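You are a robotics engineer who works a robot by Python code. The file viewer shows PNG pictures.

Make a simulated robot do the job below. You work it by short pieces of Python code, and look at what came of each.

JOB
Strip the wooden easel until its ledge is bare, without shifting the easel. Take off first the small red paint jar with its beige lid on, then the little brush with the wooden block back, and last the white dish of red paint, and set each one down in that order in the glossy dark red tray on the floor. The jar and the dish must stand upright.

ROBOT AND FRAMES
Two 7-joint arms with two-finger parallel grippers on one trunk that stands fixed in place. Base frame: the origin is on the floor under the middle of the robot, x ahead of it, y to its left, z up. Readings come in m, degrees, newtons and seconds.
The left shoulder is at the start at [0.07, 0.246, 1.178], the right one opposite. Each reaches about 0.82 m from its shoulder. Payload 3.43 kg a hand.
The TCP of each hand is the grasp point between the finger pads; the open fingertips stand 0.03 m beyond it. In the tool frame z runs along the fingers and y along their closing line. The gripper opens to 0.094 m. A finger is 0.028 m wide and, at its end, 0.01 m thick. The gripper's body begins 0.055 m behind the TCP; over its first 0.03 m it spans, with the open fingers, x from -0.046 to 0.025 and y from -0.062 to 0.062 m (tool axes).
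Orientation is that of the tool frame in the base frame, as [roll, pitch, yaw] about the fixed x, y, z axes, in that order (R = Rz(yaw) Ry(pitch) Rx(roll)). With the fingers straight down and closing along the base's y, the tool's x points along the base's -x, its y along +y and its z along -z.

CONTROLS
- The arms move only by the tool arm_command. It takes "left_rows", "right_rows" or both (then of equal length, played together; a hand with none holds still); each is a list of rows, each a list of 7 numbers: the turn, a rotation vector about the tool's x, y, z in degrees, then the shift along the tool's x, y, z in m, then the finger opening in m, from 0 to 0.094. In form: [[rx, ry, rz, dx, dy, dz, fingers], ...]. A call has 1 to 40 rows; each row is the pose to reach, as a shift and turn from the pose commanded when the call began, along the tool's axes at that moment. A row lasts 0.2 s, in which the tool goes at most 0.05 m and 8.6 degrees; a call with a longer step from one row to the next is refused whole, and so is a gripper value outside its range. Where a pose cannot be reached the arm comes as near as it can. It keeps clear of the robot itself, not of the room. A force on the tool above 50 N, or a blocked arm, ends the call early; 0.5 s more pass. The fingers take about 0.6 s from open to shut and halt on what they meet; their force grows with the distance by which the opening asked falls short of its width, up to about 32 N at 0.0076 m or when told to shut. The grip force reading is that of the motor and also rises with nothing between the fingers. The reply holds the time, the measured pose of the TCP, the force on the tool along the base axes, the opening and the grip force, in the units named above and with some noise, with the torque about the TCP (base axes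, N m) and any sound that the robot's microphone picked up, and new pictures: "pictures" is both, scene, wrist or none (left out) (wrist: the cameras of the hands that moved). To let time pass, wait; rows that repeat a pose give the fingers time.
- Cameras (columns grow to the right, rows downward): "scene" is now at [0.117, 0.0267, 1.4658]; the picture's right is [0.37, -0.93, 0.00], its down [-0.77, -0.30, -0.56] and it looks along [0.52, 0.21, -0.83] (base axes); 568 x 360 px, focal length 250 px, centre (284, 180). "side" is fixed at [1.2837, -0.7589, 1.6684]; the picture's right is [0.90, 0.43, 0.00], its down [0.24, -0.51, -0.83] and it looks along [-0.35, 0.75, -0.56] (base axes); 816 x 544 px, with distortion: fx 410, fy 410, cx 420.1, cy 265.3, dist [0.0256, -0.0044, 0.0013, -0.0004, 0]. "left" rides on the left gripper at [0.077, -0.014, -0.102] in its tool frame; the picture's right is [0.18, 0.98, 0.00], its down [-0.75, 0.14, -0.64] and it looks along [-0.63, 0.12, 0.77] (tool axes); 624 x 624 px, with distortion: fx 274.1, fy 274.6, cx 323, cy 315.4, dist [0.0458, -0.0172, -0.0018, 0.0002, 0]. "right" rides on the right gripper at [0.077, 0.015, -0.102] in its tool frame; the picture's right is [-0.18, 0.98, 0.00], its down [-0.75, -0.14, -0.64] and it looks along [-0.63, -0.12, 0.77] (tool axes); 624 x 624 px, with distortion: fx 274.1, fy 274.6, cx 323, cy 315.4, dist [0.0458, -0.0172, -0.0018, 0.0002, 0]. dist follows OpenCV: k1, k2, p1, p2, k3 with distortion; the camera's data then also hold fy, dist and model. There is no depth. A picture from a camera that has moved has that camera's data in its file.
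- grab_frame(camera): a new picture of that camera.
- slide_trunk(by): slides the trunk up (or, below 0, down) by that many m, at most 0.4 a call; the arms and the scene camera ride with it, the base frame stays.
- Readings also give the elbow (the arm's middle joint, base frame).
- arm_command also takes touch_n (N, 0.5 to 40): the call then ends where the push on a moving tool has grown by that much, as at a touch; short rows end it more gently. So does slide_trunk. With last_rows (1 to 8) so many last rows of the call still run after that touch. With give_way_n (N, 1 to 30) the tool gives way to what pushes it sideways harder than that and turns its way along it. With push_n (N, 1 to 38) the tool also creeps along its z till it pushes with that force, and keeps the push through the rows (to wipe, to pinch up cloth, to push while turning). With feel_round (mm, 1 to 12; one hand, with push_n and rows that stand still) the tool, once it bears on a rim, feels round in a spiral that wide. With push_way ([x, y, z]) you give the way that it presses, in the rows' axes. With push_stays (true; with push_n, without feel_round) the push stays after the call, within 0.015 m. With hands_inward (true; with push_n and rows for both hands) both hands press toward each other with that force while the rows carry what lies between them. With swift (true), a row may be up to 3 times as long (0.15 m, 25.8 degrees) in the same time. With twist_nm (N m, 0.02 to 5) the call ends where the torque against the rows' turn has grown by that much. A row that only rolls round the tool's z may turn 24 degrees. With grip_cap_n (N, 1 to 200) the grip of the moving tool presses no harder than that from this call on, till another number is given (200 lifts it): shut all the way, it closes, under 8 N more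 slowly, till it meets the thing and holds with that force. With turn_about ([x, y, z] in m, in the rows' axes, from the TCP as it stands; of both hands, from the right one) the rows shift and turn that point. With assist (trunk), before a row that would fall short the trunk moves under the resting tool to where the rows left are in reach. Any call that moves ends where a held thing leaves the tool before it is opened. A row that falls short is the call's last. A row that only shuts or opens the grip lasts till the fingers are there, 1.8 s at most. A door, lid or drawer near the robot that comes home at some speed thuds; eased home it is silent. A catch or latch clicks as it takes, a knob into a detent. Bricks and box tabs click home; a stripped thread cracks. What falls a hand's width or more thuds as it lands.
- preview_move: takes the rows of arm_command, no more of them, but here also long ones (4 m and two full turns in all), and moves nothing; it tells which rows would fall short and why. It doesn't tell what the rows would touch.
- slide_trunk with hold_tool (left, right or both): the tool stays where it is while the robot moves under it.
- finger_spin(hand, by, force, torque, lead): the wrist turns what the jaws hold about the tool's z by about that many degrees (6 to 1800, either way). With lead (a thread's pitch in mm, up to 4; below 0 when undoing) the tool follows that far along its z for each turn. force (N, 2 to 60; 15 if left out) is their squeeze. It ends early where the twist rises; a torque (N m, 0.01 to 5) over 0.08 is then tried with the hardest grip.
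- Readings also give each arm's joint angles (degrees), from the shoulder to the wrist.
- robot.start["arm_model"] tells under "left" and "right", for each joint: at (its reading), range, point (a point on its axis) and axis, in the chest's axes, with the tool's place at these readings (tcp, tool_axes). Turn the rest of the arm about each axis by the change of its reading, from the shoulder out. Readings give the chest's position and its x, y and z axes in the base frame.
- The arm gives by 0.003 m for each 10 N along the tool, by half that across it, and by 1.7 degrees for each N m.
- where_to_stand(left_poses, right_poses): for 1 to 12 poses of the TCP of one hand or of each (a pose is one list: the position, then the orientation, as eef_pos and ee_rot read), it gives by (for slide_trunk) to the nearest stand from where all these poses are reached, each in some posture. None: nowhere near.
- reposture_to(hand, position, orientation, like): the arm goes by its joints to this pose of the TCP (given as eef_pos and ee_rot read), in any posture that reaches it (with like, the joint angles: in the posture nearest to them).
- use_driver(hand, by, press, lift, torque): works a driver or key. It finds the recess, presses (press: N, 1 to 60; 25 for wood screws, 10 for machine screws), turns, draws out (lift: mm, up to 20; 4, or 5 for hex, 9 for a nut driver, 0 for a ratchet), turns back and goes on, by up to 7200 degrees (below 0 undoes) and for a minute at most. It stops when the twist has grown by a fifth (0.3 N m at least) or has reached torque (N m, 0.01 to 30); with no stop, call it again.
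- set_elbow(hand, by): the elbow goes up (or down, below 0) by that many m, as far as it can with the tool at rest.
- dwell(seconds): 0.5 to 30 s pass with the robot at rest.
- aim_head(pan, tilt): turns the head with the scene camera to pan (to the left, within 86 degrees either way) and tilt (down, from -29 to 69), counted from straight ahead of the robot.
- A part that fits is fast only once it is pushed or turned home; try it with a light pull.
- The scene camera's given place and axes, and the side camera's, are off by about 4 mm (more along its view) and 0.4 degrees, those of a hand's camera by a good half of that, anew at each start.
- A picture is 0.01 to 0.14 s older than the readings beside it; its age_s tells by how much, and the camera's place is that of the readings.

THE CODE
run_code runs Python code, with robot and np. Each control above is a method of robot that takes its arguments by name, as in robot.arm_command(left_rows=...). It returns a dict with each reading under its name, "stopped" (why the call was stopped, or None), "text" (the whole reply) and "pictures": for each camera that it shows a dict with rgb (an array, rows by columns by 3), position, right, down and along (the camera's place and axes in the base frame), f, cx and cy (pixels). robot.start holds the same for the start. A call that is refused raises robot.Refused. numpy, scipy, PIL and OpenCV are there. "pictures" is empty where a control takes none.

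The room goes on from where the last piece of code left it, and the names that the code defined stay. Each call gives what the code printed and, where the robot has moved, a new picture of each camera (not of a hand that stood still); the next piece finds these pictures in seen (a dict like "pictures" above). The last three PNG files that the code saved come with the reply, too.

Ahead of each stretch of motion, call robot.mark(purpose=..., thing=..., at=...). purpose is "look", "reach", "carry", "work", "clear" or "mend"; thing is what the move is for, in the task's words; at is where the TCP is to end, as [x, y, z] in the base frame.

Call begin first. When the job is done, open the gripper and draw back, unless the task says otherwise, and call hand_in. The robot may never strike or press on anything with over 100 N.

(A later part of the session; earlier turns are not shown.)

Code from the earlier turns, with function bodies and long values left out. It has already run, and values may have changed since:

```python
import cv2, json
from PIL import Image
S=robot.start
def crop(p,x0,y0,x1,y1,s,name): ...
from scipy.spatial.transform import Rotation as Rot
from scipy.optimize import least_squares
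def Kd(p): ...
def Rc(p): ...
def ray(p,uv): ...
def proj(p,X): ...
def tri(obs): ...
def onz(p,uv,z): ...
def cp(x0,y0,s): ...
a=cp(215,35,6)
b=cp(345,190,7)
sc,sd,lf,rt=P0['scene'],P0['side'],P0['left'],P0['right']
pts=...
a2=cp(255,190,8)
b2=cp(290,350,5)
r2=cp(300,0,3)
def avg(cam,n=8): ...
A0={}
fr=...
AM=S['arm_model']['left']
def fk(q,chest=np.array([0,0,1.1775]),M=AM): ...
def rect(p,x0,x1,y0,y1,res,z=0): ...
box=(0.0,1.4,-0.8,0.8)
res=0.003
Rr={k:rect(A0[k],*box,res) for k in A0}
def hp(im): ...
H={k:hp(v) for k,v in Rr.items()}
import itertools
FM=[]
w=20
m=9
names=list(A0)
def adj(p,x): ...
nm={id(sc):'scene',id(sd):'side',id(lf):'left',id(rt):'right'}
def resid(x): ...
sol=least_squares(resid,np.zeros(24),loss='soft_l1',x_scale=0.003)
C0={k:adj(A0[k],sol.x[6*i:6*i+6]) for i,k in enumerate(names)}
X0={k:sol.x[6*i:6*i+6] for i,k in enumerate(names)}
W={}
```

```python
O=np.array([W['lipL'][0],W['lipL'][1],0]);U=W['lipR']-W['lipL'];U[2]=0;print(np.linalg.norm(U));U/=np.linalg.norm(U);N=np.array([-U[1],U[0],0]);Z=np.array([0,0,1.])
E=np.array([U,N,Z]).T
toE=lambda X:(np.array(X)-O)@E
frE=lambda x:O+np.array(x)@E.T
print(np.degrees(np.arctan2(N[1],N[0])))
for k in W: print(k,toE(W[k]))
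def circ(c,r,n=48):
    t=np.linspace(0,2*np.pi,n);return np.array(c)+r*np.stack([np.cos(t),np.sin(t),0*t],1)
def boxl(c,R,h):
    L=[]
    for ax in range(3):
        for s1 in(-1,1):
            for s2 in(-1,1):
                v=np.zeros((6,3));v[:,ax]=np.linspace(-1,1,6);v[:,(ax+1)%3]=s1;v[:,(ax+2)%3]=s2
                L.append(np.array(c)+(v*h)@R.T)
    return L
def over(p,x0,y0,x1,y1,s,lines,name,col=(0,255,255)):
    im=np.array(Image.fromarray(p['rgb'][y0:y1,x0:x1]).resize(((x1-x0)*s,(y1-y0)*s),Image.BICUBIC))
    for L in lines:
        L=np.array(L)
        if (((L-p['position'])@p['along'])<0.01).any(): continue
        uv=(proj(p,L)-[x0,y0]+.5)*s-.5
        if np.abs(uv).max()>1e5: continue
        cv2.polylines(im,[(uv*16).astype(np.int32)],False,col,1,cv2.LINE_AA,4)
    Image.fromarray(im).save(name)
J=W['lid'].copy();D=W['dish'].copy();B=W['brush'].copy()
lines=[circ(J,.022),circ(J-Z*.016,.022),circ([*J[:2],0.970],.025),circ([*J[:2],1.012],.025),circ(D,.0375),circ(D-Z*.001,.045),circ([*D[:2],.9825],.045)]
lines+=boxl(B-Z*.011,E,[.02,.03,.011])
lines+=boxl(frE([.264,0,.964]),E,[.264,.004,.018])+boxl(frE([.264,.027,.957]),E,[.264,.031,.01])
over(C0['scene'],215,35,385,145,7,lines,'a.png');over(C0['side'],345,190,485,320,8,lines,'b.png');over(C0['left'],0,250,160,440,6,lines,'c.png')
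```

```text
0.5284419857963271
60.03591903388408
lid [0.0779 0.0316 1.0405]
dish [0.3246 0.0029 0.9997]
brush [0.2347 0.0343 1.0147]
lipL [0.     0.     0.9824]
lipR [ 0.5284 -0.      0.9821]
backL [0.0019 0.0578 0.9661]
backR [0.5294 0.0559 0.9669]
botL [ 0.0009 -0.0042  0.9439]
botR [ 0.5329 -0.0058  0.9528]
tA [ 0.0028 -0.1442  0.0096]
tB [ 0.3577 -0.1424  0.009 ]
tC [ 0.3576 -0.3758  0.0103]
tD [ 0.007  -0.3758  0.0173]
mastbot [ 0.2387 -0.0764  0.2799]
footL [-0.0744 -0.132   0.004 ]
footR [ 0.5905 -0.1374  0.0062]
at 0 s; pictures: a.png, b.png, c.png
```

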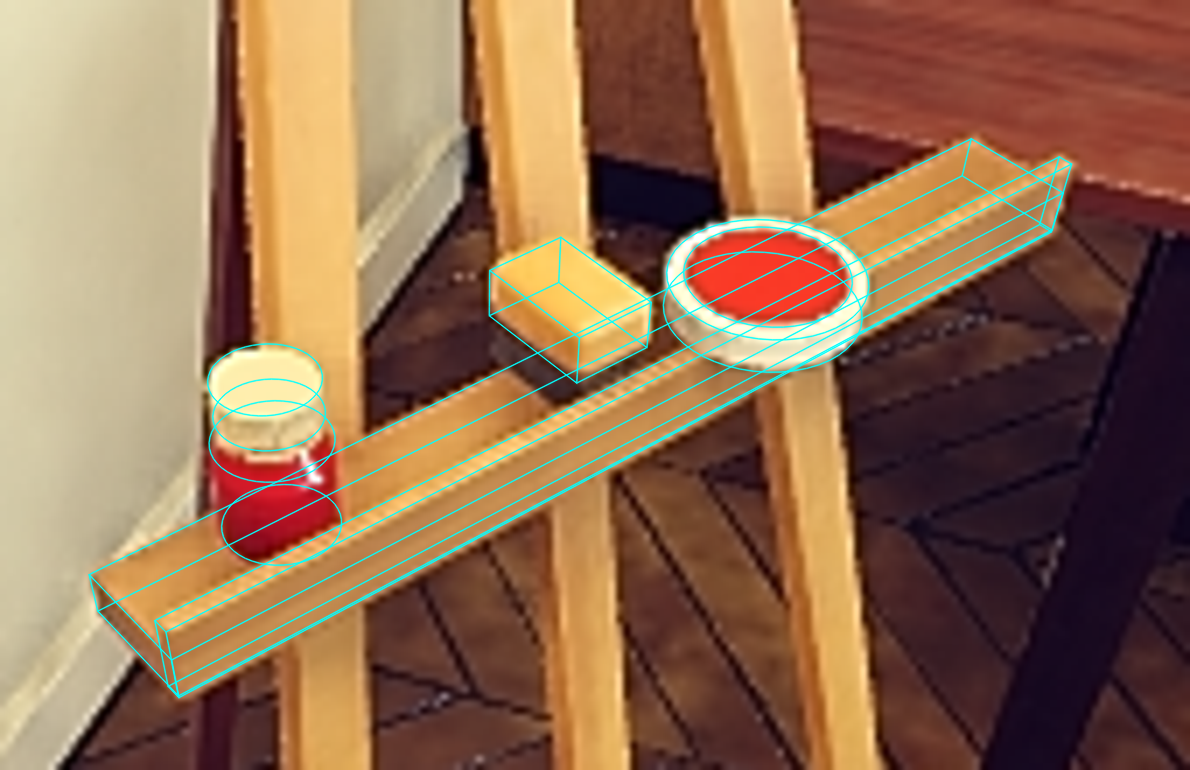

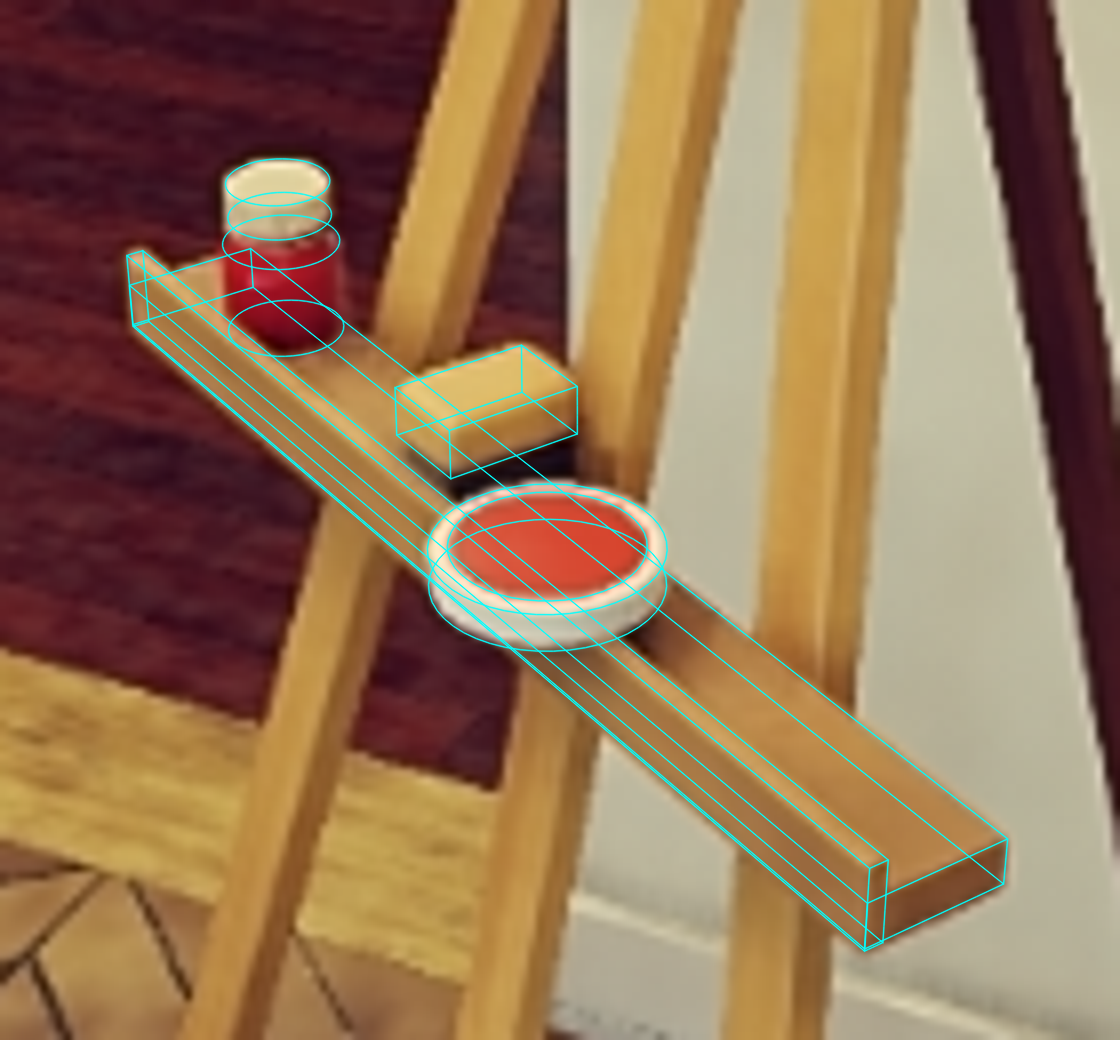

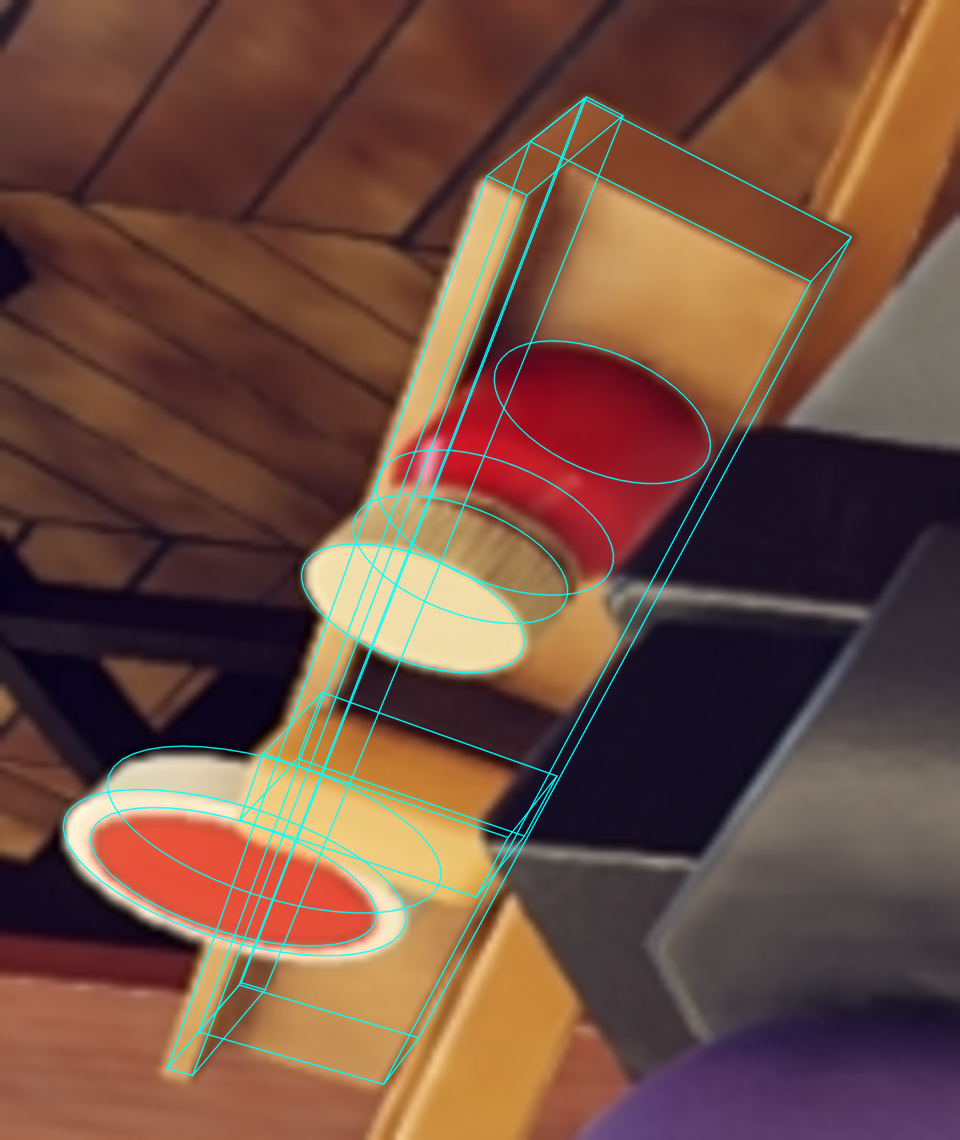

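```python
crop(A0['left'],170,215,260,355,8,'a.png');crop(A0['left'],390,250,490,390,8,'b.png');crop(A0['side'],190,150,290,260,9,'c.png')
def Rof(r,h='left'): return Rot.from_euler('xyz',r[h+'_ee_rot'],degrees=True).as_matrix()
R0=Rof(S);p0=np.array(S['left_eef_pos'])
print(S['left_eef_pos'],S['left_ee_rot'])
print(R0.T@(lf['position']-p0),R0.T@Rc(lf))
print(Rof(S,'right').T@(rt['position']-np.array(S['right_eef_pos'])))
print(fk(AM['at'],np.array(S['chest position']))[0])
```

```text
[0.3498, 0.6272, 1.2056] [-180.0, 0.1, -180.0]
[ 0.0779 -0.0138 -0.1023] [[ 0.1835 -0.7543 -0.6304]
 [ 0.983   0.1403  0.1183]
 [-0.0008 -0.6414  0.7672]]
[ 0.0771  0.0149 -0.1012]
[0.3482 0.6273 1.206 ]
at 0 s; pictures: a.png, b.png, c.png
```

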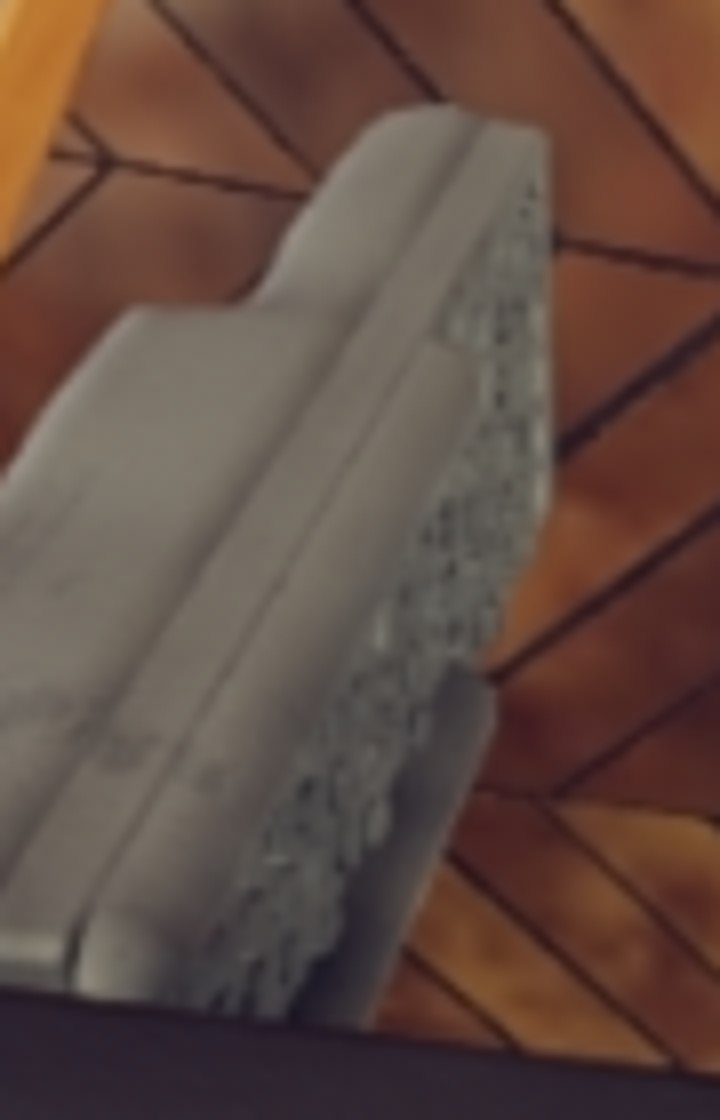

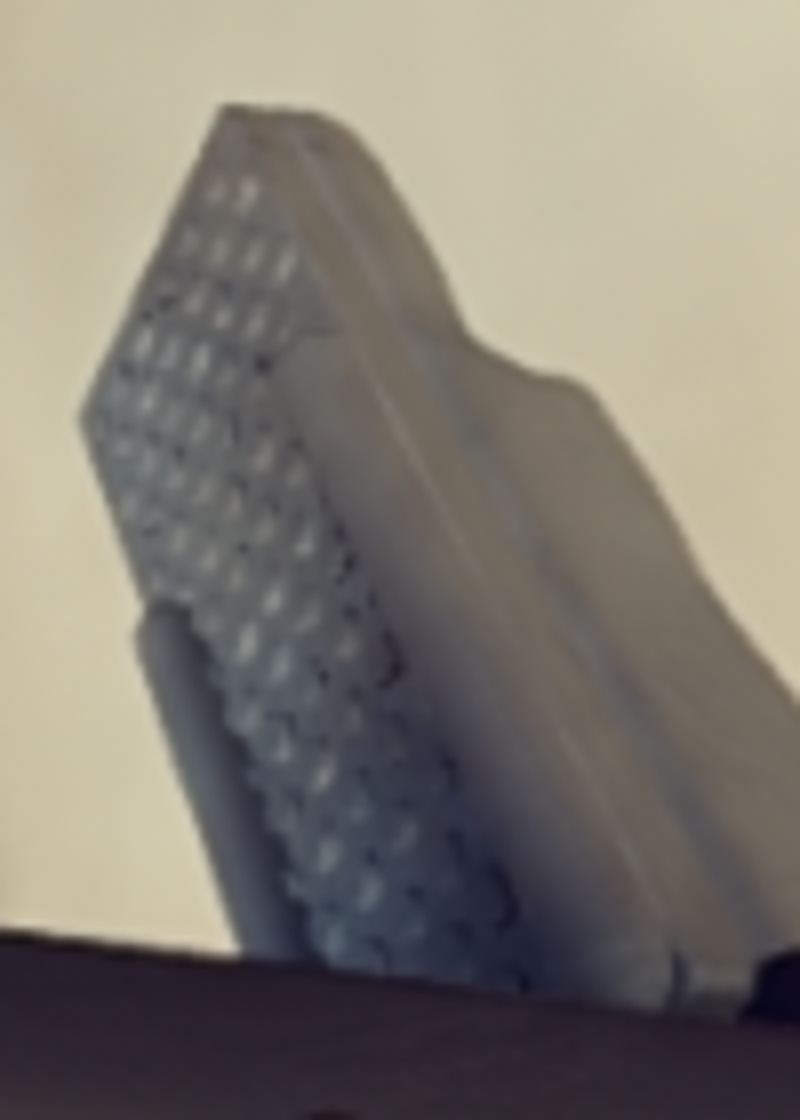

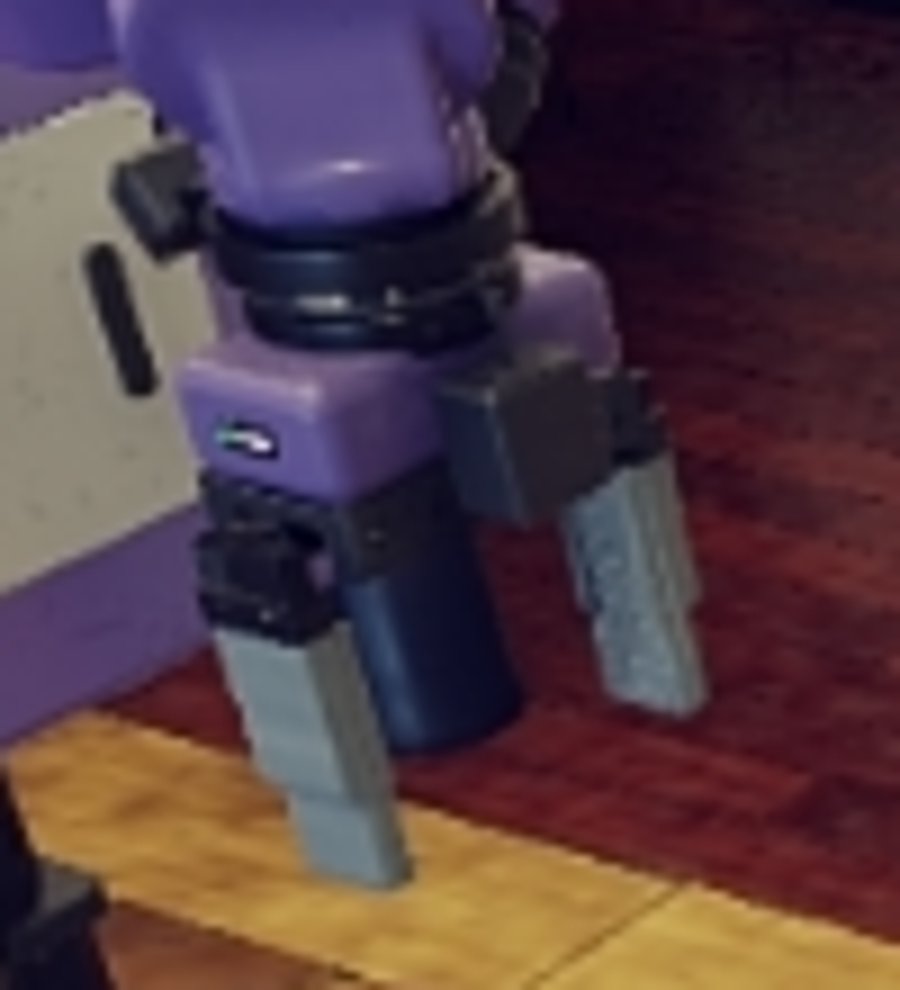

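```python
def tool_cam(r,p):
    R=Rof(r);t=np.array(r['left_eef_pos']);q=dict(p);q['position']=R.T@(p['position']-t);q['right'],q['down'],q['along']=(R.T@Rc(p)).T;return q
TC=tool_cam(S,A0['left']);TC['position']=np.array([0.077,-0.0144,-0.102])
fa=cp(170,215,8);fb=cp(390,250,8)
def ony(p,uv,y):
    o,v=ray(p,uv);return o+v*(y-o[1])/v[1]
def mirror(p):
    q=dict(p);m=np.array([1,-1,1])
    for k in['position','right','down','along']:q[k]=p[k]*m
    return q
for n_,u1,u2 in [('tip+x',fa(548,130),fb(222,104)),('tip-x',fa(553,505),fb(79,415)),('rail-x',fa(497,700),fb(135,635)),('rail+x',fa(478,365),fb(275,360)),('railbase+x',fa(428,335),fb(345,332))]:
    print(n_,ony(TC,u1,-.047),ony(TC,u2,.047),tri([(mirror(TC),u1),(TC,u2)]))
def Rt(az,t,flip=False):
    a_,t_=np.radians([az,t]);h=np.array([np.cos(a_),np.sin(a_),0])
    z=h*np.sin(t_)-Z*np.cos(t_);x=-h*np.cos(t_)-Z*np.sin(t_)
    if flip:x=-x
    return np.array([x,np.cross(z,x),z]).T
lo,hi=np.array(AM['range']).T
def ik(p,R,cz,q0,w=1e-5):
    def f(q):
        P,Q,_=fk(q,np.array([0,0,cz]));return np.r_[P-p,0.3*Rot.from_matrix(Q@R.T).as_rotvec(),w*(q-q0)]
    s=least_squares(f,np.clip(q0,lo+1e-3,hi-1e-3),bounds=(lo,hi));return s.x,np.linalg.norm(s.fun[:6])
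def pose(p,R): return [*map(float,p),*map(float,Rot.from_matrix(R).as_euler('xyz',degrees=True))]
q0=np.array(AM['at'])
for nme,P,L,cands in [('jar',np.array([*J[:2],.995]),.012,[(20,45),(30,55),(45,55),(60,55)]),('brush',B-Z*.011-N*.005,.016,[(60,60),(60,70),(56,60),(55,55),(50,50),(50,60)]),('dish',D-Z*.009,.024,[(0,45),(10,50),(20,55),(30,60),(30,70)])]:
    for az,t in cands:
        R=Rt(az,t);p=P-R[:,2]*L;wr=p-R[:,2]*.19
        q,e=ik(p,R,wr[2],q0)
        print(nme,az,t,round(np.linalg.norm(wr[:2]-[.069,.246]),3),round(wr[2],3),q.round(),round(e,4),robot.where_to_stand(left_poses=[pose(p,R)])['text'])
```

```text
tip+x [ 0.0112 -0.047   0.0367] [0.0161 0.047  0.0258] (array([0.0211, 0.042 , 0.0155]), [array([-0. ,  0.3]), array([ 0.1, -0.3])])
tip-x [-0.0174 -0.047   0.0362] [-0.0095  0.047   0.0257] (array([-0.0026,  0.042 ,  0.0151]), [array([ 0.1, -0.5]), array([-0.1,  0.5])])
rail-x [-0.0226 -0.047   0.0194] [-0.0118  0.047   0.0047] (array([-0.001 ,  0.0398, -0.0075]), [array([-0.1,  1. ]), array([ 0.2, -0.9])])
rail+x [ 0.0043 -0.047   0.018 ] [0.0105 0.047  0.0051] (array([ 0.018 ,  0.0406, -0.0058]), [array([-0.1,  1.7]), array([ 0.4, -1.5])])
railbase+x [ 0.0115 -0.047   0.0083] [ 0.0162  0.047  -0.0002] (array([ 0.0212,  0.0421, -0.0082]), [array([-0. ,  0.4]), array([ 0.1, -0.4])])
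jar 20 45 0.422 1.138 [147. -11. -10. 107.  53.   2. -31.] 0.0 by: 0.0
jar 30 55 0.412 1.111 [148. -23. -12. 109.  61.  11. -26.] 0.0 by: 0.0
jar 45 55 0.441 1.111 [145. -22.  -8. 102. 107.  27. -71.] 0.0 by: 0.0
jar 60 55 0.479 1.111 [140. -23.  -8.  92. -37. -46. 122.] 0.0 by: 0.0
brush 60 60 0.623 1.107 [101. -23. -34.  24.  -1. -79. 110.] 0.0 by: None
brush 60 70 0.62 1.074 [ 105.  -23.  -20.   29.  110.   81. -107.] 0.0 by: None
brush 56 60 0.611 1.107 [109. -23. -20.  37. -17. -70. 110.] 0.0 by: None
brush 55 55 0.612 1.122 [109. -23. -23.  37.  -9. -68. 104.] 0.0 by: None
brush 50 50 0.603 1.136 [112. -23. -23.  43.  -5. -59.  95.] 0.0 by: None
brush 50 60 0.594 1.107 [116. -23. -15.  49. -27. -59. 109.] 0.0 by: -0.1
dish 0 45 0.609 1.142 [105. -23. -45.  39.  69. -39.  -1.] 0.0 by: None
dish 10 50 0.603 1.128 [110. -23. -30.  43.  30. -29.  26.] 0.0 by: None
dish 20 55 0.606 1.113 [111. -23. -23.  41.  -5. -33.  63.] 0.0 by: None
dish 30 60 0.619 1.098 [ 107.  -18.   -3.   30.  114.   51. -115.] 0.0 by: None
dish 30 70 0.608 1.064 [112. -23. -12.  40. 109.  45. -99.] 0.0 by: None
at 0 s; pictures: scene, side
```

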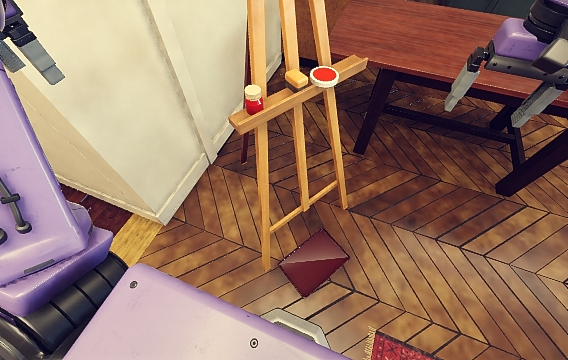

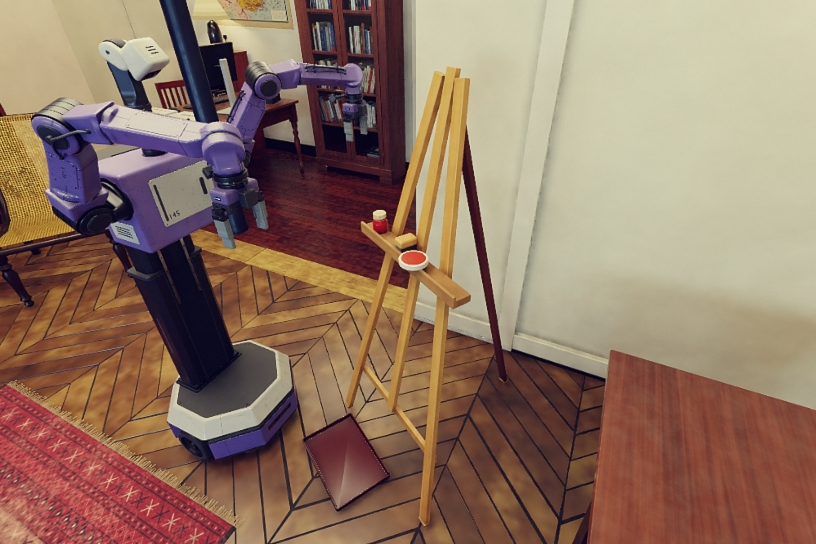

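```python
cmd={'p':np.array([0.3490,0.6273,1.2058]),'R':Rt(0,0)}
def row(p,R,g,base=None):
    base=base or cmd
    return [*map(float,np.degrees(Rot.from_matrix(base['R'].T@R).as_rotvec())),*map(float,base['R'].T@(np.array(p)-base['p'])),float(g)]
for nme,P,L,cands in [('jar',np.array([*J[:2],.995]),.012,[(30,55),(45,55)]),('brush',B-Z*.011-N*.005,.016,[(60,60),(56,60),(55,55),(50,50),(50,60)]),('dish',D-Z*.009,.024,[(0,45),(10,50),(20,55),(30,60)])]:
    for az,t in cands:
        R=Rt(az,t);p=P-R[:,2]*L
        print(nme,az,t,robot.preview_move(left_rows=[row(p-R[:,2]*.1,R,.09),row(p,R,.09)])['text'])
```

```text
jar 30 55 every row is in reach
jar 45 55 left hand would fall short: row 1, 2 (row 1: the arm would meet the robot's body; short by 0.182 m and 28.0 degrees; another posture of the arm reaches the last pose; with assist the robot looks for a place from which the rows are in reach)
brush 60 60 left hand would fall short: row 1 (row 1: the arm would meet the robot's body; short by 0.327 m and 44.0 degrees; another posture of the arm reaches the last pose; with assist the robot looks for a place from which the rows are in reach)
brush 56 60 left hand would fall short: row 1 (row 1: the arm would meet the robot's body; short by 0.314 m and 41.0 degrees; another posture of the arm reaches the last pose; with assist the robot looks for a place from which the rows are in reach)
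brush 55 55 left hand would fall short: row 1 (row 1: the arm would meet the robot's body; short by 0.299 m and 38.0 degrees; another posture of the arm reaches the last pose; with assist the robot looks for a place from which the rows are in reach)
brush 50 50 left hand would fall short: row 1 (row 1: the arm would meet the robot's body; short by 0.26 m and 30.0 degrees; another posture of the arm reaches the last pose; with assist the robot looks for a place from which the rows are in reach)
brush 50 60 left hand would fall short: row 1 (row 1: the arm would meet the robot's body; short by 0.296 m and 37.0 degrees; another posture of the arm reaches the last pose; with assist the robot looks for a place from which the rows are in reach)
dish 0 45 every row is in reach
dish 10 50 left hand would fall short: row 1 (row 1: the arm would meet the robot's body; short by 0.129 m and 11.0 degrees; another posture of the arm reaches the last pose; with assist the robot looks for a place from which the rows are in reach)
dish 20 55 left hand would fall short: row 1 (row 1: the arm would meet the robot's body; short by 0.203 m and 19.0 degrees; another posture of the arm reaches the last pose; with assist the robot looks for a place from which the rows are in reach)
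dish 30 60 left hand would fall short: row 1 (row 1: the arm would meet the robot's body; short by 0.283 m and 29.0 degrees; another posture of the arm reaches the last pose; with assist the robot looks for a place from which the rows are in reach)
at 0 s; pictures: scene, side
```

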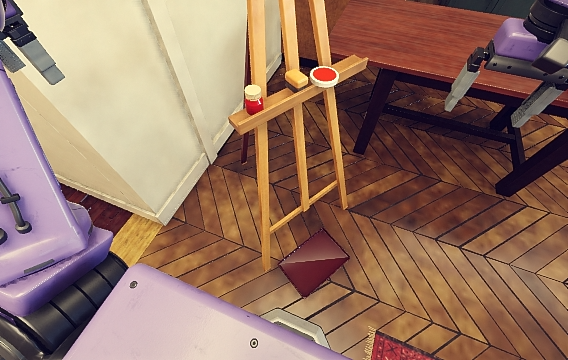

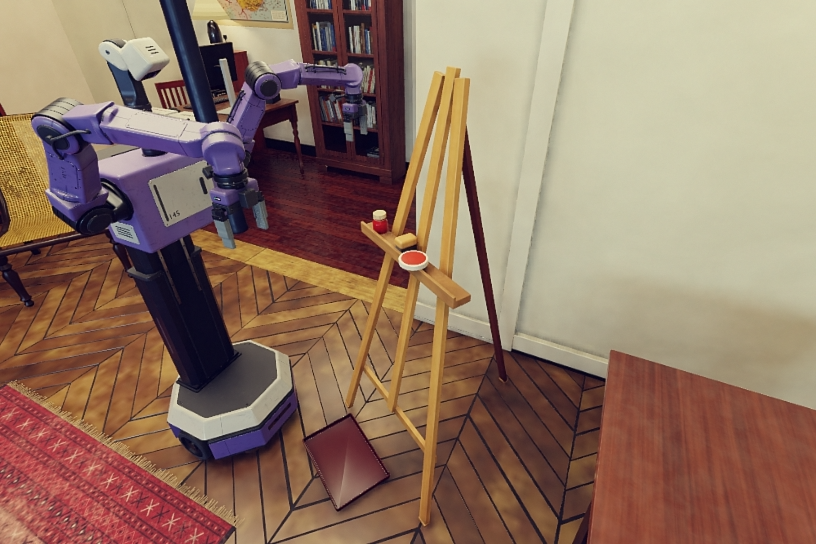

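```python
from scipy.spatial.transform import Slerp
def lin(p0,R0,p1,R1,n):
    sl=Slerp([0,1],Rot.from_matrix([R0,R1]));return [(p0+(p1-p0)*s,sl(s).as_matrix()) for s in np.arange(1,n+1)/n]
Rb=Rt(56,60);pb=B-Z*.011-N*.005-Rb[:,2]*.016
path=lin(cmd['p'],cmd['R'],pb-Rb[:,2]*.1,Rb,15)+[(pb,Rb)]
r=robot.preview_move(left_rows=[row(p,R,.09) for p,R in path]);print(r)
q=q0.copy()
for p,R in path:
    q,e=ik(p,R,1.1775,q);print(p,q.round(),round(e,4),fk(q)[2][3])
for az,t in [(60,60),(56,60),(50,50)]:
    R=Rt(az,t);p=B-Z*.011-N*.005-R[:,2]*.016
    for via in [[(np.array([.65,.4,1.1]),Rt(10,50))],[(np.array([.75,.3,1.08]),Rt(10,60))],[(np.array([.65,.5,1.08]),Rt(50,60))]]:
        print(az,t,robot.preview_move(left_rows=[row(a_,b_,.09) for a_,b_ in via+[(p+Z*.07,R)]])['text'])
```

```text
{'stopped': None, 'text': "left hand would fall short: row 8, 12 (row 8: the arm would meet the robot's body; short by 0.029 m and 4.0 degrees; another posture of the arm reaches the last pose; with assist the robot looks for a place from which the rows are in reach)", 'left hand would fall short': "row 8, 12 (row 8: the arm would meet the robot's body; short by 0.029 m and 4.0 degrees; another posture of the arm reaches the last pose; with assist the robot looks for a place from which the rows are in reach)", 'pictures': {}}
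[0.3726 0.5956 1.1962] [152.   3. -64.  87.  53. -90. -37.] 0.0 [0.2163 0.2882 1.4255]
[0.3962 0.5639 1.1866] [152.  -3. -62.  93.  56. -83. -36.] 0.0 [0.22   0.2552 1.4268]
[0.4198 0.5321 1.177 ] [151. -10. -59.  99.  58. -76. -34.] 0.0 [0.2226 0.2228 1.4243]
[0.4434 0.5004 1.1674] [151. -16. -56. 104.  62. -70. -31.] 0.0 [0.2243 0.1911 1.4181]
[0.467  0.4687 1.1578] [150. -22. -53. 107.  65. -64. -28.] 0.0 [0.2252 0.1602 1.4083]
[0.4906 0.437  1.1482] [154. -23. -43. 109.  57. -53. -20.] 0.0 [0.2089 0.1516 1.4152]
[0.5142 0.4053 1.1386] [157. -23. -33. 110.  47. -43.  -8.] 0.0 [0.1985 0.148  1.4196]
[0.5378 0.3735 1.129 ] [158. -23. -25. 109.  34. -35.   9.] 0.0 [0.1963 0.1446 1.4193]
[0.5614 0.3418 1.1194] [157. -23. -18. 107.  17. -31.  31.] 0.0 [0.2011 0.1415 1.4154]
[0.585  0.3101 1.1098] [155. -23. -12. 103.  -3. -31.  56.] 0.0 [0.2116 0.1387 1.408 ]
[0.6086 0.2784 1.1001] [151. -23.  -7.  98. -19. -35.  80.] 0.0 [0.2271 0.1363 1.3965]
[0.6322 0.2467 1.0905] [145. -23.  -3.  90. -29. -43.  99.] 0.0 [0.2467 0.1343 1.38  ]
[0.6558 0.215  1.0809] [138. -23.   1.  81. -34. -53. 112.] 0.0 [0.2693 0.1327 1.3567]
[0.6794 0.1832 1.0713] [130. -23.   3.  68. -37. -65. 123.] 0.0 [0.2938 0.1314 1.3239]
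[0.703  0.1515 1.0617] [118. -23.   6.  51. -39. -79. 130.] 0.0 [0.3184 0.1301 1.2749]
[0.7514 0.2233 1.0117] [102. -15.   2.  34. -44. -74. 122.] 0.0 [0.3491 0.1691 1.2054]
60 60 left hand would fall short: row 2 (row 2: the arm would meet the robot's body; short by 0.161 m and 42.0 degrees; another posture of the arm reaches the last pose; with assist the robot looks for a place from which the rows are in reach)
60 60 every row is in reach
60 60 left hand would fall short: row 2 (row 2: the arm would meet the robot's body; short by 0.231 m and 8.0 degrees; another posture of the arm reaches the last pose; with assist the robot looks for a place from which the rows are in reach)
56 60 left hand would fall short: row 2 (row 2: the arm would meet the robot's body; short by 0.157 m and 37.0 degrees; another posture of the arm reaches the last pose; with assist the robot looks for a place from which the rows are in reach)
56 60 every row is in reach
56 60 left hand would fall short: row 2 (row 2: the arm would meet the robot's body; short by 0.23 m and 5.0 degrees; another posture of the arm reaches the last pose; with assist the robot looks for a place from which the rows are in reach)
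50 50 left hand would fall short: row 2 (row 2: the arm would meet the robot's body; short by 0.139 m and 29.0 degrees; another posture of the arm reaches the last pose; with assist the robot looks for a place from which the rows are in reach)
50 50 every row is in reach
50 50 left hand would fall short: row 2 (row 2: the arm would meet the robot's body; short by 0.218 m and 8.0 degrees; another posture of the arm reaches the last pose; with assist the robot looks for a place from which the rows are in reach)
at 0 s; pictures: scene, side
```

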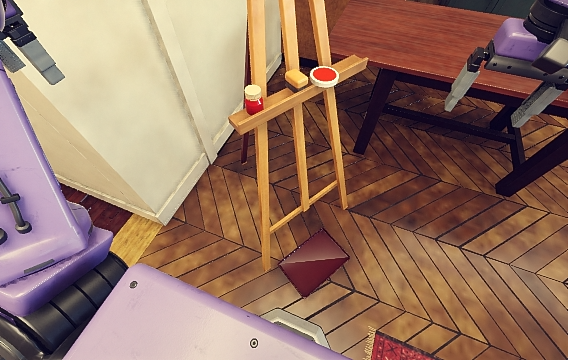

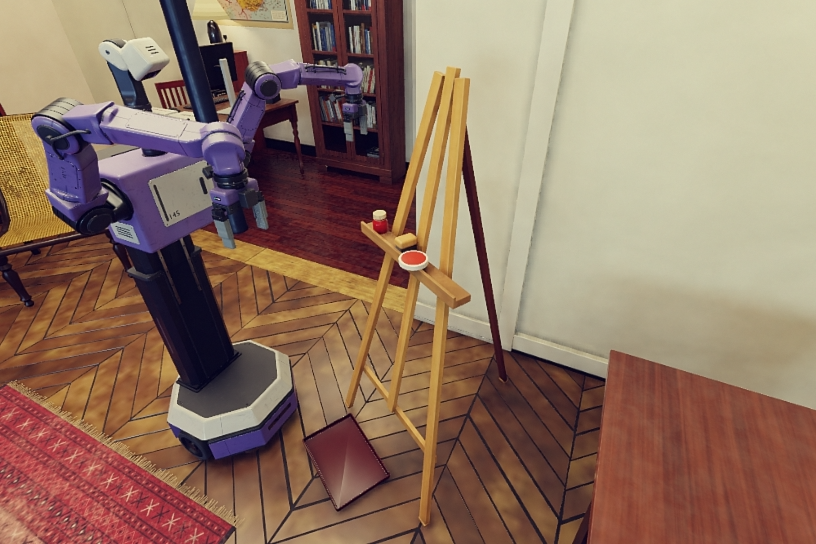

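```python
# easel plane and members
def onplane(p,uv,off=0):
    o,v=ray(p,uv);o=toE(o);v=v@E
    k=0.2;s=((0.058+off+k*(o[2]-0.96))-o[1])/(v[1]-k*v[2]);return o+s*v
b3=cp(380,55,5)
for n_,uv in [('Ltop',b3(272,82)),('Ltop2',b3(312,102)),('Mtop',b3(335,58)),('Mtop2',b3(382,66)),('Rtop',b3(373,117)),('Rtop2',b3(425,120)),('Ll',b(330,290)),('Lr',b(375,315)),('Mr',b(555,400)),('Rl',b(660,555)),('Rr',b(715,600))]: print(n_,onplane(C0['side'],uv))
for n_,uv in [('Ll',a(237,290)),('Lr',a(308,290)),('Ml',a(445,200)),('Mr',a(503,200)),('Rl',a(643,170)),('Rr',a(696,170))]: print(n_,onplane(C0['scene'],uv))
print('base',tri([(C0['scene'],(274,309)),(C0['side'],(288,357))]),tri([(C0['scene'],(319,327)),(C0['side'],(292,391))]))
def nn(z): return 0.058+.2*(z-.96)+.012
caps=[(frE([-.07,nn(0),0]),frE([.21,nn(1.5),1.5]),.027),(frE([.6,nn(0),0]),frE([.32,nn(1.5),1.5]),.027),(frE([.264,nn(.28),.28]),frE([.264,nn(1.53),1.53]),.027),(frE([0,.015,.963]),frE([.528,.015,.963]),.025),(frE([0,.045,.957]),frE([.528,.045,.957]),.016),(frE([0,nn(.28),.28]),frE([.528,nn(.28),.28]),.025)]
def dseg(P,a_,b_):
    t=np.clip((P-a_)@(b_-a_)/((b_-a_)@(b_-a_)),0,1);return np.linalg.norm(P-a_-t[:,None]*(b_-a_),axis=1)
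def armclear(q,cz):
    p,R,pp=fk(q,np.array([0,0,cz]));P=np.vstack([np.linspace(pp[1],pp[3],10),np.linspace(pp[3],pp[5],12),np.linspace(pp[5],p-R[:,2]*.1,4)])
    return min((dseg(P,a_,b_)-r_).min() for a_,b_,r_ in caps)-.06
def swivel(q):
    pp=fk(q)[2];d=pp[5]-pp[1];d/=np.linalg.norm(d);up=Z-d*d[2];up/=np.linalg.norm(up);out=np.cross(up,d);e=pp[3]-pp[1];return np.degrees(np.arctan2(e@out,e@up))
def iks(p,R,cz,q0,sw):
    def f(q):
        P,Q,_=fk(q,np.array([0,0,cz]));return np.r_[P-p,0.3*Rot.from_matrix(Q@R.T).as_rotvec(),1e-3*(swivel(q)-sw)]
    s=least_squares(f,np.clip(q0,lo+1e-3,hi-1e-3),bounds=(lo,hi));return s.x,np.linalg.norm(s.fun[:6])
Rj=Rt(20,45);pj=np.array([*J[:2],1.005])-Rj[:,2]*.018
prej=pj-Rj[:,2]*.10+Z*.01
qg=np.array([130,40,-70,100,0,-60,60.])
for nme,p,R,cz in [('prej',prej,Rj,1.1775),('jar',pj,Rj,1.1775),('jartray',frE([.28,-.25,.055]),Rt(10,45),.45),('brush',pb,Rb,1.11),('brushtray',frE([.2,-.25,.05]),Rt(20,60),.45),('dishtray',frE([.1,-.24,.035]),Rt(0,45),.45)]:
    for sw in [30,50,70,90,120]:
        q,e=iks(p,R,cz,qg,sw);print(nme,sw,q.round(),round(e,4),fk(q,np.array([0,0,cz]))[2][[3,5]].ravel(),round(armclear(q,cz),3))
```

```text
Ltop [0.1969 0.1621 1.4804]
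Ltop2 [0.2344 0.1611 1.4756]
Mtop [0.2472 0.1656 1.498 ]
Mtop2 [0.2861 0.1658 1.499 ]
Rtop [0.2865 0.1611 1.4756]
Rtop2 [0.3269 0.1619 1.4797]
Ll [0.107  0.0605 0.9723]
Lr [0.1475 0.0614 0.9769]
Mr [0.2921 0.066  0.9999]
Rl [0.3801 0.0596 0.9682]
Rr [0.419  0.0595 0.9673]
Ll [0.1086 0.0707 1.0233]
Lr [0.1473 0.0677 1.0083]
Ml [0.236  0.0701 1.0207]
Mr [0.2733 0.0675 1.0076]
Rl [0.3735 0.0638 0.9888]
Rr [0.415  0.0609 0.9747]
base (array([0.2312, 0.1157, 0.3479]), [array([-2.1, -3.7]), array([-3.6,  1.7])]) (array([ 0.2838, -0.0302,  0.2907]), [array([ -9.8, -18.5]), array([-19.4,   6.3])])
prej 30 [163.  27.  13. 123. -89. -45. 110.] 0.0 [0.1732 0.3727 1.4184 0.4199 0.2406 1.2328] 0.146
prej 50 [156.  45.  26. 123. -91. -64. 110.] 0.0 [0.1832 0.4408 1.3619 0.4199 0.2406 1.2328] 0.146
prej 70 [138.  60.  48. 122. -93. -83. 109.] 0.0 [0.1959 0.4852 1.2857 0.4199 0.2406 1.2328] 0.146
prej 90 [  99.   67.   90.  122.  -95. -101.  108.] 0.0 [0.2098 0.5004 1.199  0.4199 0.2406 1.2328] 0.146
prej 120 [  49.   53.  146.  122. -100. -126.  104.] 0.0 [0.2292 0.4657 1.0724 0.4199 0.2406 1.2328] 0.146
jar 30 [143.  27.  14. 108.  56.  40. -85.] 0.0 [0.2516 0.3706 1.3678 0.4863 0.2648 1.1521] 0.049
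jar 50 [ 135.   43.   29.  108. -105.  -56.  110.] 0.0 [0.2457 0.4322 1.316  0.4863 0.2648 1.1521] 0.049
jar 70 [ 118.   56.   53.  108. -107.  -71.  105.] 0.0 [0.2396 0.4723 1.2462 0.4863 0.2648 1.1521] 0.049
jar 90 [  86.   61.   90.  108. -111.  -85.   99.] 0.0 [0.2341 0.4861 1.1669 0.4863 0.2648 1.1521] 0.049
jar 120 [  45.   50.  141.  108. -120. -103.   88.] 0.0 [0.2284 0.4547 1.0509 0.4863 0.2648 1.1521] 0.049
jartray 30 [ 84. -22.  24.  41.  65.  47. -87.] 0.0 [ 0.3286  0.1254  0.3935  0.5266 -0.0531  0.1894] 0.15
jartray 50 [ 79. -16.  42.  41.  47.  54. -92.] 0.0 [ 0.3339  0.1479  0.3771  0.5266 -0.0531  0.1894] 0.13
jartray 70 [ 73. -11.  59.  41.  29.  60. -99.] 0.0 [ 0.3328  0.1656  0.3549  0.5266 -0.0531  0.1894] 0.115
jartray 90 [  66.   -8.   76.   41.   13.   65. -107.] 0.0 [ 0.3254  0.1763  0.3297  0.5266 -0.0531  0.1894] 0.108
jartray 120 [  55.   -8.  102.   41.  -11.   69. -119.] 0.0 [ 0.3047  0.1767  0.2929  0.5266 -0.0531  0.1894] 0.112
brush 30 [107.  -5.  33.  37. -68. -88. 124.] 0.0 [0.3519 0.2064 1.1696 0.6594 0.0869 1.1067] 0.046
brush 50 [102.   0.  52.  37. -84. -95. 126.] 0.0 [0.3567 0.2246 1.1539 0.6594 0.0869 1.1067] 0.046
brush 70 [  96.    4.   71.   37.  -99. -102.  126.] 0.0 [0.3598 0.2364 1.1327 0.6594 0.0869 1.1067] 0.046
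brush 90 [  90.    5.   90.   37. -116. -107.  124.] 0.0 [0.3608 0.2405 1.1085 0.6594 0.0869 1.1067] 0.046
brush 120 [  80.    2.  119.   37. -143. -111.  117.] 0.0 [0.3582 0.2315 1.0733 0.6594 0.0869 1.1067] 0.046
brushtray 30 [ 88. -22.  24.  65.  34.  74. -59.] 0.0 [ 0.3328  0.1266  0.4143  0.435  -0.046   0.145 ] 0.158
brushtray 50 [ 82. -12.  39.  65.  16.  84. -69.] 0.0 [ 0.3429  0.1669  0.3877  0.435  -0.046   0.145 ] 0.121
brushtray 70 [ 74.  -4.  54.  65.  -1.  90. -81.] 0.0 [ 0.34    0.2008  0.352   0.435  -0.046   0.145 ] 0.096
brushtray 90 [ 63.   1.  70.  65. -18.  94. -92.] 0.0 [ 0.3247  0.224   0.3113  0.435  -0.046   0.145 ] 0.088
brushtray 120 [  46.    3.   95.   65.  -41.   94. -107.] 0.0 [ 0.2825  0.2334  0.2518  0.435  -0.0461  0.145 ] 0.1
dishtray 30 [101.  -6.  25.  99.  14.  60. -46.] 0.0 [0.3567 0.2044 0.4761 0.3736 0.0688 0.1694] 0.107
dishtray 50 [ 92.   8.  36.  99.   7.  68. -64.] 0.0 [0.3597 0.2695 0.4382 0.3736 0.0688 0.1694] 0.074
dishtray 70 [ 81.  20.  51.  99.  -2.  75. -81.] 0.0 [0.3435 0.3226 0.3872 0.3736 0.0688 0.1694] 0.062
dishtray 90 [ 66.  28.  69.  99. -12.  79. -98.] 0.0 [0.3101 0.3573 0.3292 0.3736 0.0688 0.1694] 0.064
dishtray 120 [  38.   30.  101.   99.  -25.   81. -122.] 0.0 [0.2369 0.3663 0.2443 0.3736 0.0688 0.1694] 0.082
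at 0 s; pictures: none, as the robot has not moved
```

```python
qg=np.array([140,30,20,110,70,45,-70.])
for azj,tj,back,up,sw in [(20,45,.10,.0,30),(20,45,.10,0,45),(10,50,.10,0,35)]:
    Rj=Rt(azj,tj);pj=np.array([*J[:2],1.005])-Rj[:,2]*.018;prej=pj-Rj[:,2]*back+Z*up
    q1,e=iks(prej,Rj,1.1775,qg,sw);print(q1.round(),e,prej)
    for s in np.linspace(0,1,11):
        q=q0+(q1-q0)*s;p,R,pp=fk(q);tip=p+R[:,2]*.03
        print(round(s,1),p,R[:,2],'dev',dseg(p[None],cmd['p'],prej).round(3),'elb',pp[3],'clear',round(armclear(q,1.1775),3),round(np.linalg.norm(tip-J),3))
crop(A0['side'],150,320,330,480,5,'a.png')
for uv in [(297,415),(268,447),(215,460)]: print(onz(C0['side'],uv,0.03))
for uv in [(288,357),(292,391),(262,424),(208,441),(168,420),(247,341)]: print(onz(C0['side'],uv,0.2))
for uv in [(274,309),(319,327),(331,348),(262,316)]: print(onz(C0['scene'],uv,0.2))
```

```text
[162.  27.  13. 123.  65.  45. -91.] 8.420478226592974e-10 [0.5461 0.2866 1.0884]
0.0 [0.3491 0.6274 1.206 ] [ 0.0001  0.0002 -1.    ] dev [0.] elb [0.2116 0.322  1.4202] clear 0.397 0.438
0.1 [0.408  0.6089 1.1642] [ 0.1912 -0.0307 -0.9811] dev [0.05] elb [0.2098 0.3286 1.4191] clear 0.349 0.373
0.2 [0.4618 0.5823 1.1327] [ 0.3575 -0.054  -0.9324] dev [0.086] elb [0.2078 0.3348 1.418 ] clear 0.297 0.313
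0.3 [0.5081 0.5499 1.1101] [ 0.4933 -0.0619 -0.8677] dev [0.111] elb [0.2056 0.3404 1.4171] clear 0.246 0.258
0.4 [0.5452 0.5138 1.0947] [ 0.5968 -0.0514 -0.8008] dev [0.124] elb [0.203  0.3457 1.4164] clear 0.2 0.209
0.5 [0.5722 0.4753 1.0849] [ 0.6688 -0.0234 -0.7431] dev [0.126] elb [0.2001 0.3506 1.4159] clear 0.159 0.164
0.6 [0.5885 0.4356 1.0795] [ 0.7119  0.0183 -0.702 ] dev [0.118] elb [0.1968 0.3553 1.4156] clear 0.126 0.123
0.7 [0.5937 0.3957 1.0774] [ 0.7295  0.069  -0.6805] dev [0.101] elb [0.1931 0.3598 1.4155] clear 0.106 0.085
0.8 [0.5881 0.3566 1.0784] [ 0.7249  0.1245 -0.6775] dev [0.074] elb [0.1889 0.3642 1.4155] clear 0.101 0.051
0.9 [0.5719 0.3197 1.0821] [ 0.702   0.1823 -0.6884] dev [0.04] elb [0.1842 0.3685 1.4156] clear 0.112 0.039
1.0 [0.5461 0.2866 1.0884] [ 0.6645  0.2418 -0.7071] dev [0.] elb [0.179  0.3729 1.4158] clear 0.137 0.068
[ 157.   41.   22.  123.   56.   59. -100.] 5.272042529886742e-09 [0.5461 0.2866 1.0884]
0.0 [0.3491 0.6274 1.206 ] [ 0.0001  0.0002 -1.    ] dev [0.] elb [0.2116 0.322  1.4202] clear 0.397 0.438
0.1 [0.4091 0.6115 1.1523] [ 0.1875 -0.0374 -0.9815] dev [0.059] elb [0.2114 0.3348 1.4159] clear 0.344 0.371
0.2 [0.4637 0.5853 1.1102] [ 0.3516 -0.0639 -0.934 ] dev [0.102] elb [0.2107 0.3469 1.4115] clear 0.284 0.31
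0.3 [0.5105 0.5518 1.0792] [ 0.4865 -0.0718 -0.8707] dev [0.129] elb [0.2095 0.3583 1.407 ] clear 0.226 0.255
0.4 [0.548  0.5137 1.0584] [ 0.5901 -0.0586 -0.8052] dev [0.143] elb [0.2079 0.3691 1.4024] clear 0.174 0.206
0.5 [0.5751 0.473  1.0466] [ 0.6625 -0.0265 -0.7486] dev [0.144] elb [0.2057 0.3793 1.3979] clear 0.128 0.161
0.6 [0.5912 0.4313 1.0429] [ 0.7061  0.0194 -0.7078] dev [0.133] elb [0.2028 0.3891 1.3934] clear 0.093 0.119
0.7 [0.596  0.3903 1.0461] [ 0.7243  0.0735 -0.6856] dev [0.112] elb [0.1994 0.3986 1.3889] clear 0.075 0.079
0.8 [0.5897 0.3515 1.0555] [ 0.7208  0.1305 -0.6807] dev [0.082] elb [0.1953 0.4079 1.3845] clear 0.079 0.043
0.9 [0.5728 0.3164 1.07  ] [ 0.6996  0.1872 -0.6896] dev [0.044] elb [0.1905 0.417  1.38  ] clear 0.102 0.033
1.0 [0.5461 0.2866 1.0884] [ 0.6645  0.2418 -0.7071] dev [0.] elb [0.185  0.426  1.3753] clear 0.137 0.068
[166.  34.   7. 129.  46.  39. -85.] 2.21689863138822e-12 [0.5355 0.2994 1.0808]
0.0 [0.3491 0.6274 1.206 ] [ 0.0001  0.0002 -1.    ] dev [0.] elb [0.2116 0.322  1.4202] clear 0.397 0.438
0.1 [0.3933 0.6135 1.1588] [ 0.1556 -0.0357 -0.9872] dev [0.046] elb [0.2074 0.3323 1.4192] clear 0.354 0.384
0.2 [0.435  0.5911 1.12  ] [ 0.293  -0.0616 -0.9541] dev [0.081] elb [0.203 0.342 1.418] clear 0.303 0.332
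0.3 [0.4724 0.5618 1.0898] [ 0.41   -0.0744 -0.9091] dev [0.105] elb [0.1984 0.3512 1.4166] clear 0.252 0.282
0.4 [0.5042 0.5272 1.0678] [ 0.5061 -0.0736 -0.8593] dev [0.117] elb [0.1935 0.3601 1.4152] clear 0.204 0.235
0.5 [0.5292 0.489  1.0538] [ 0.5825 -0.0601 -0.8106] dev [0.118] elb [0.1883 0.3685 1.4136] clear 0.159 0.189
0.6 [0.5468 0.4487 1.0473] [ 0.6414 -0.0358 -0.7664] dev [0.11] elb [0.1829 0.3766 1.4119] clear 0.122 0.146
0.7 [0.5562 0.4079 1.0476] [ 0.6852 -0.0028 -0.7284] dev [0.092] elb [0.1772 0.3844 1.4101] clear 0.097 0.105
0.8 [0.5574 0.3684 1.054 ] [ 0.7169  0.0372 -0.6962] dev [0.067] elb [0.1711 0.392  1.4082] clear 0.089 0.071
0.9 [0.5504 0.3317 1.0654] [ 0.7392  0.0827 -0.6684] dev [0.036] elb [0.1647 0.3994 1.4061] clear 0.1 0.056
1.0 [0.5355 0.2994 1.0808] [ 0.7544  0.133  -0.6428] dev [0.] elb [0.1579 0.4067 1.4038] clear 0.125 0.071
[0.2651 0.0787 0.03  ]
[ 0.2564 -0.0994  0.03  ]
[ 0.0985 -0.236   0.03  ]
[0.1219 0.2292 0.2   ]
[0.2713 0.0793 0.2   ]
[ 0.2702 -0.101   0.2   ]
[ 0.1347 -0.2456  0.2   ]
[-0.0878 -0.2461  0.2   ]
[-0.1343  0.2274  0.2   ]
[0.2361 0.1127 0.2   ]
[ 0.2435 -0.0974  0.2   ]
[ 0.189  -0.1668  0.2   ]
[0.1907 0.1516 0.2   ]
at 0 s; pictures: a.png
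```

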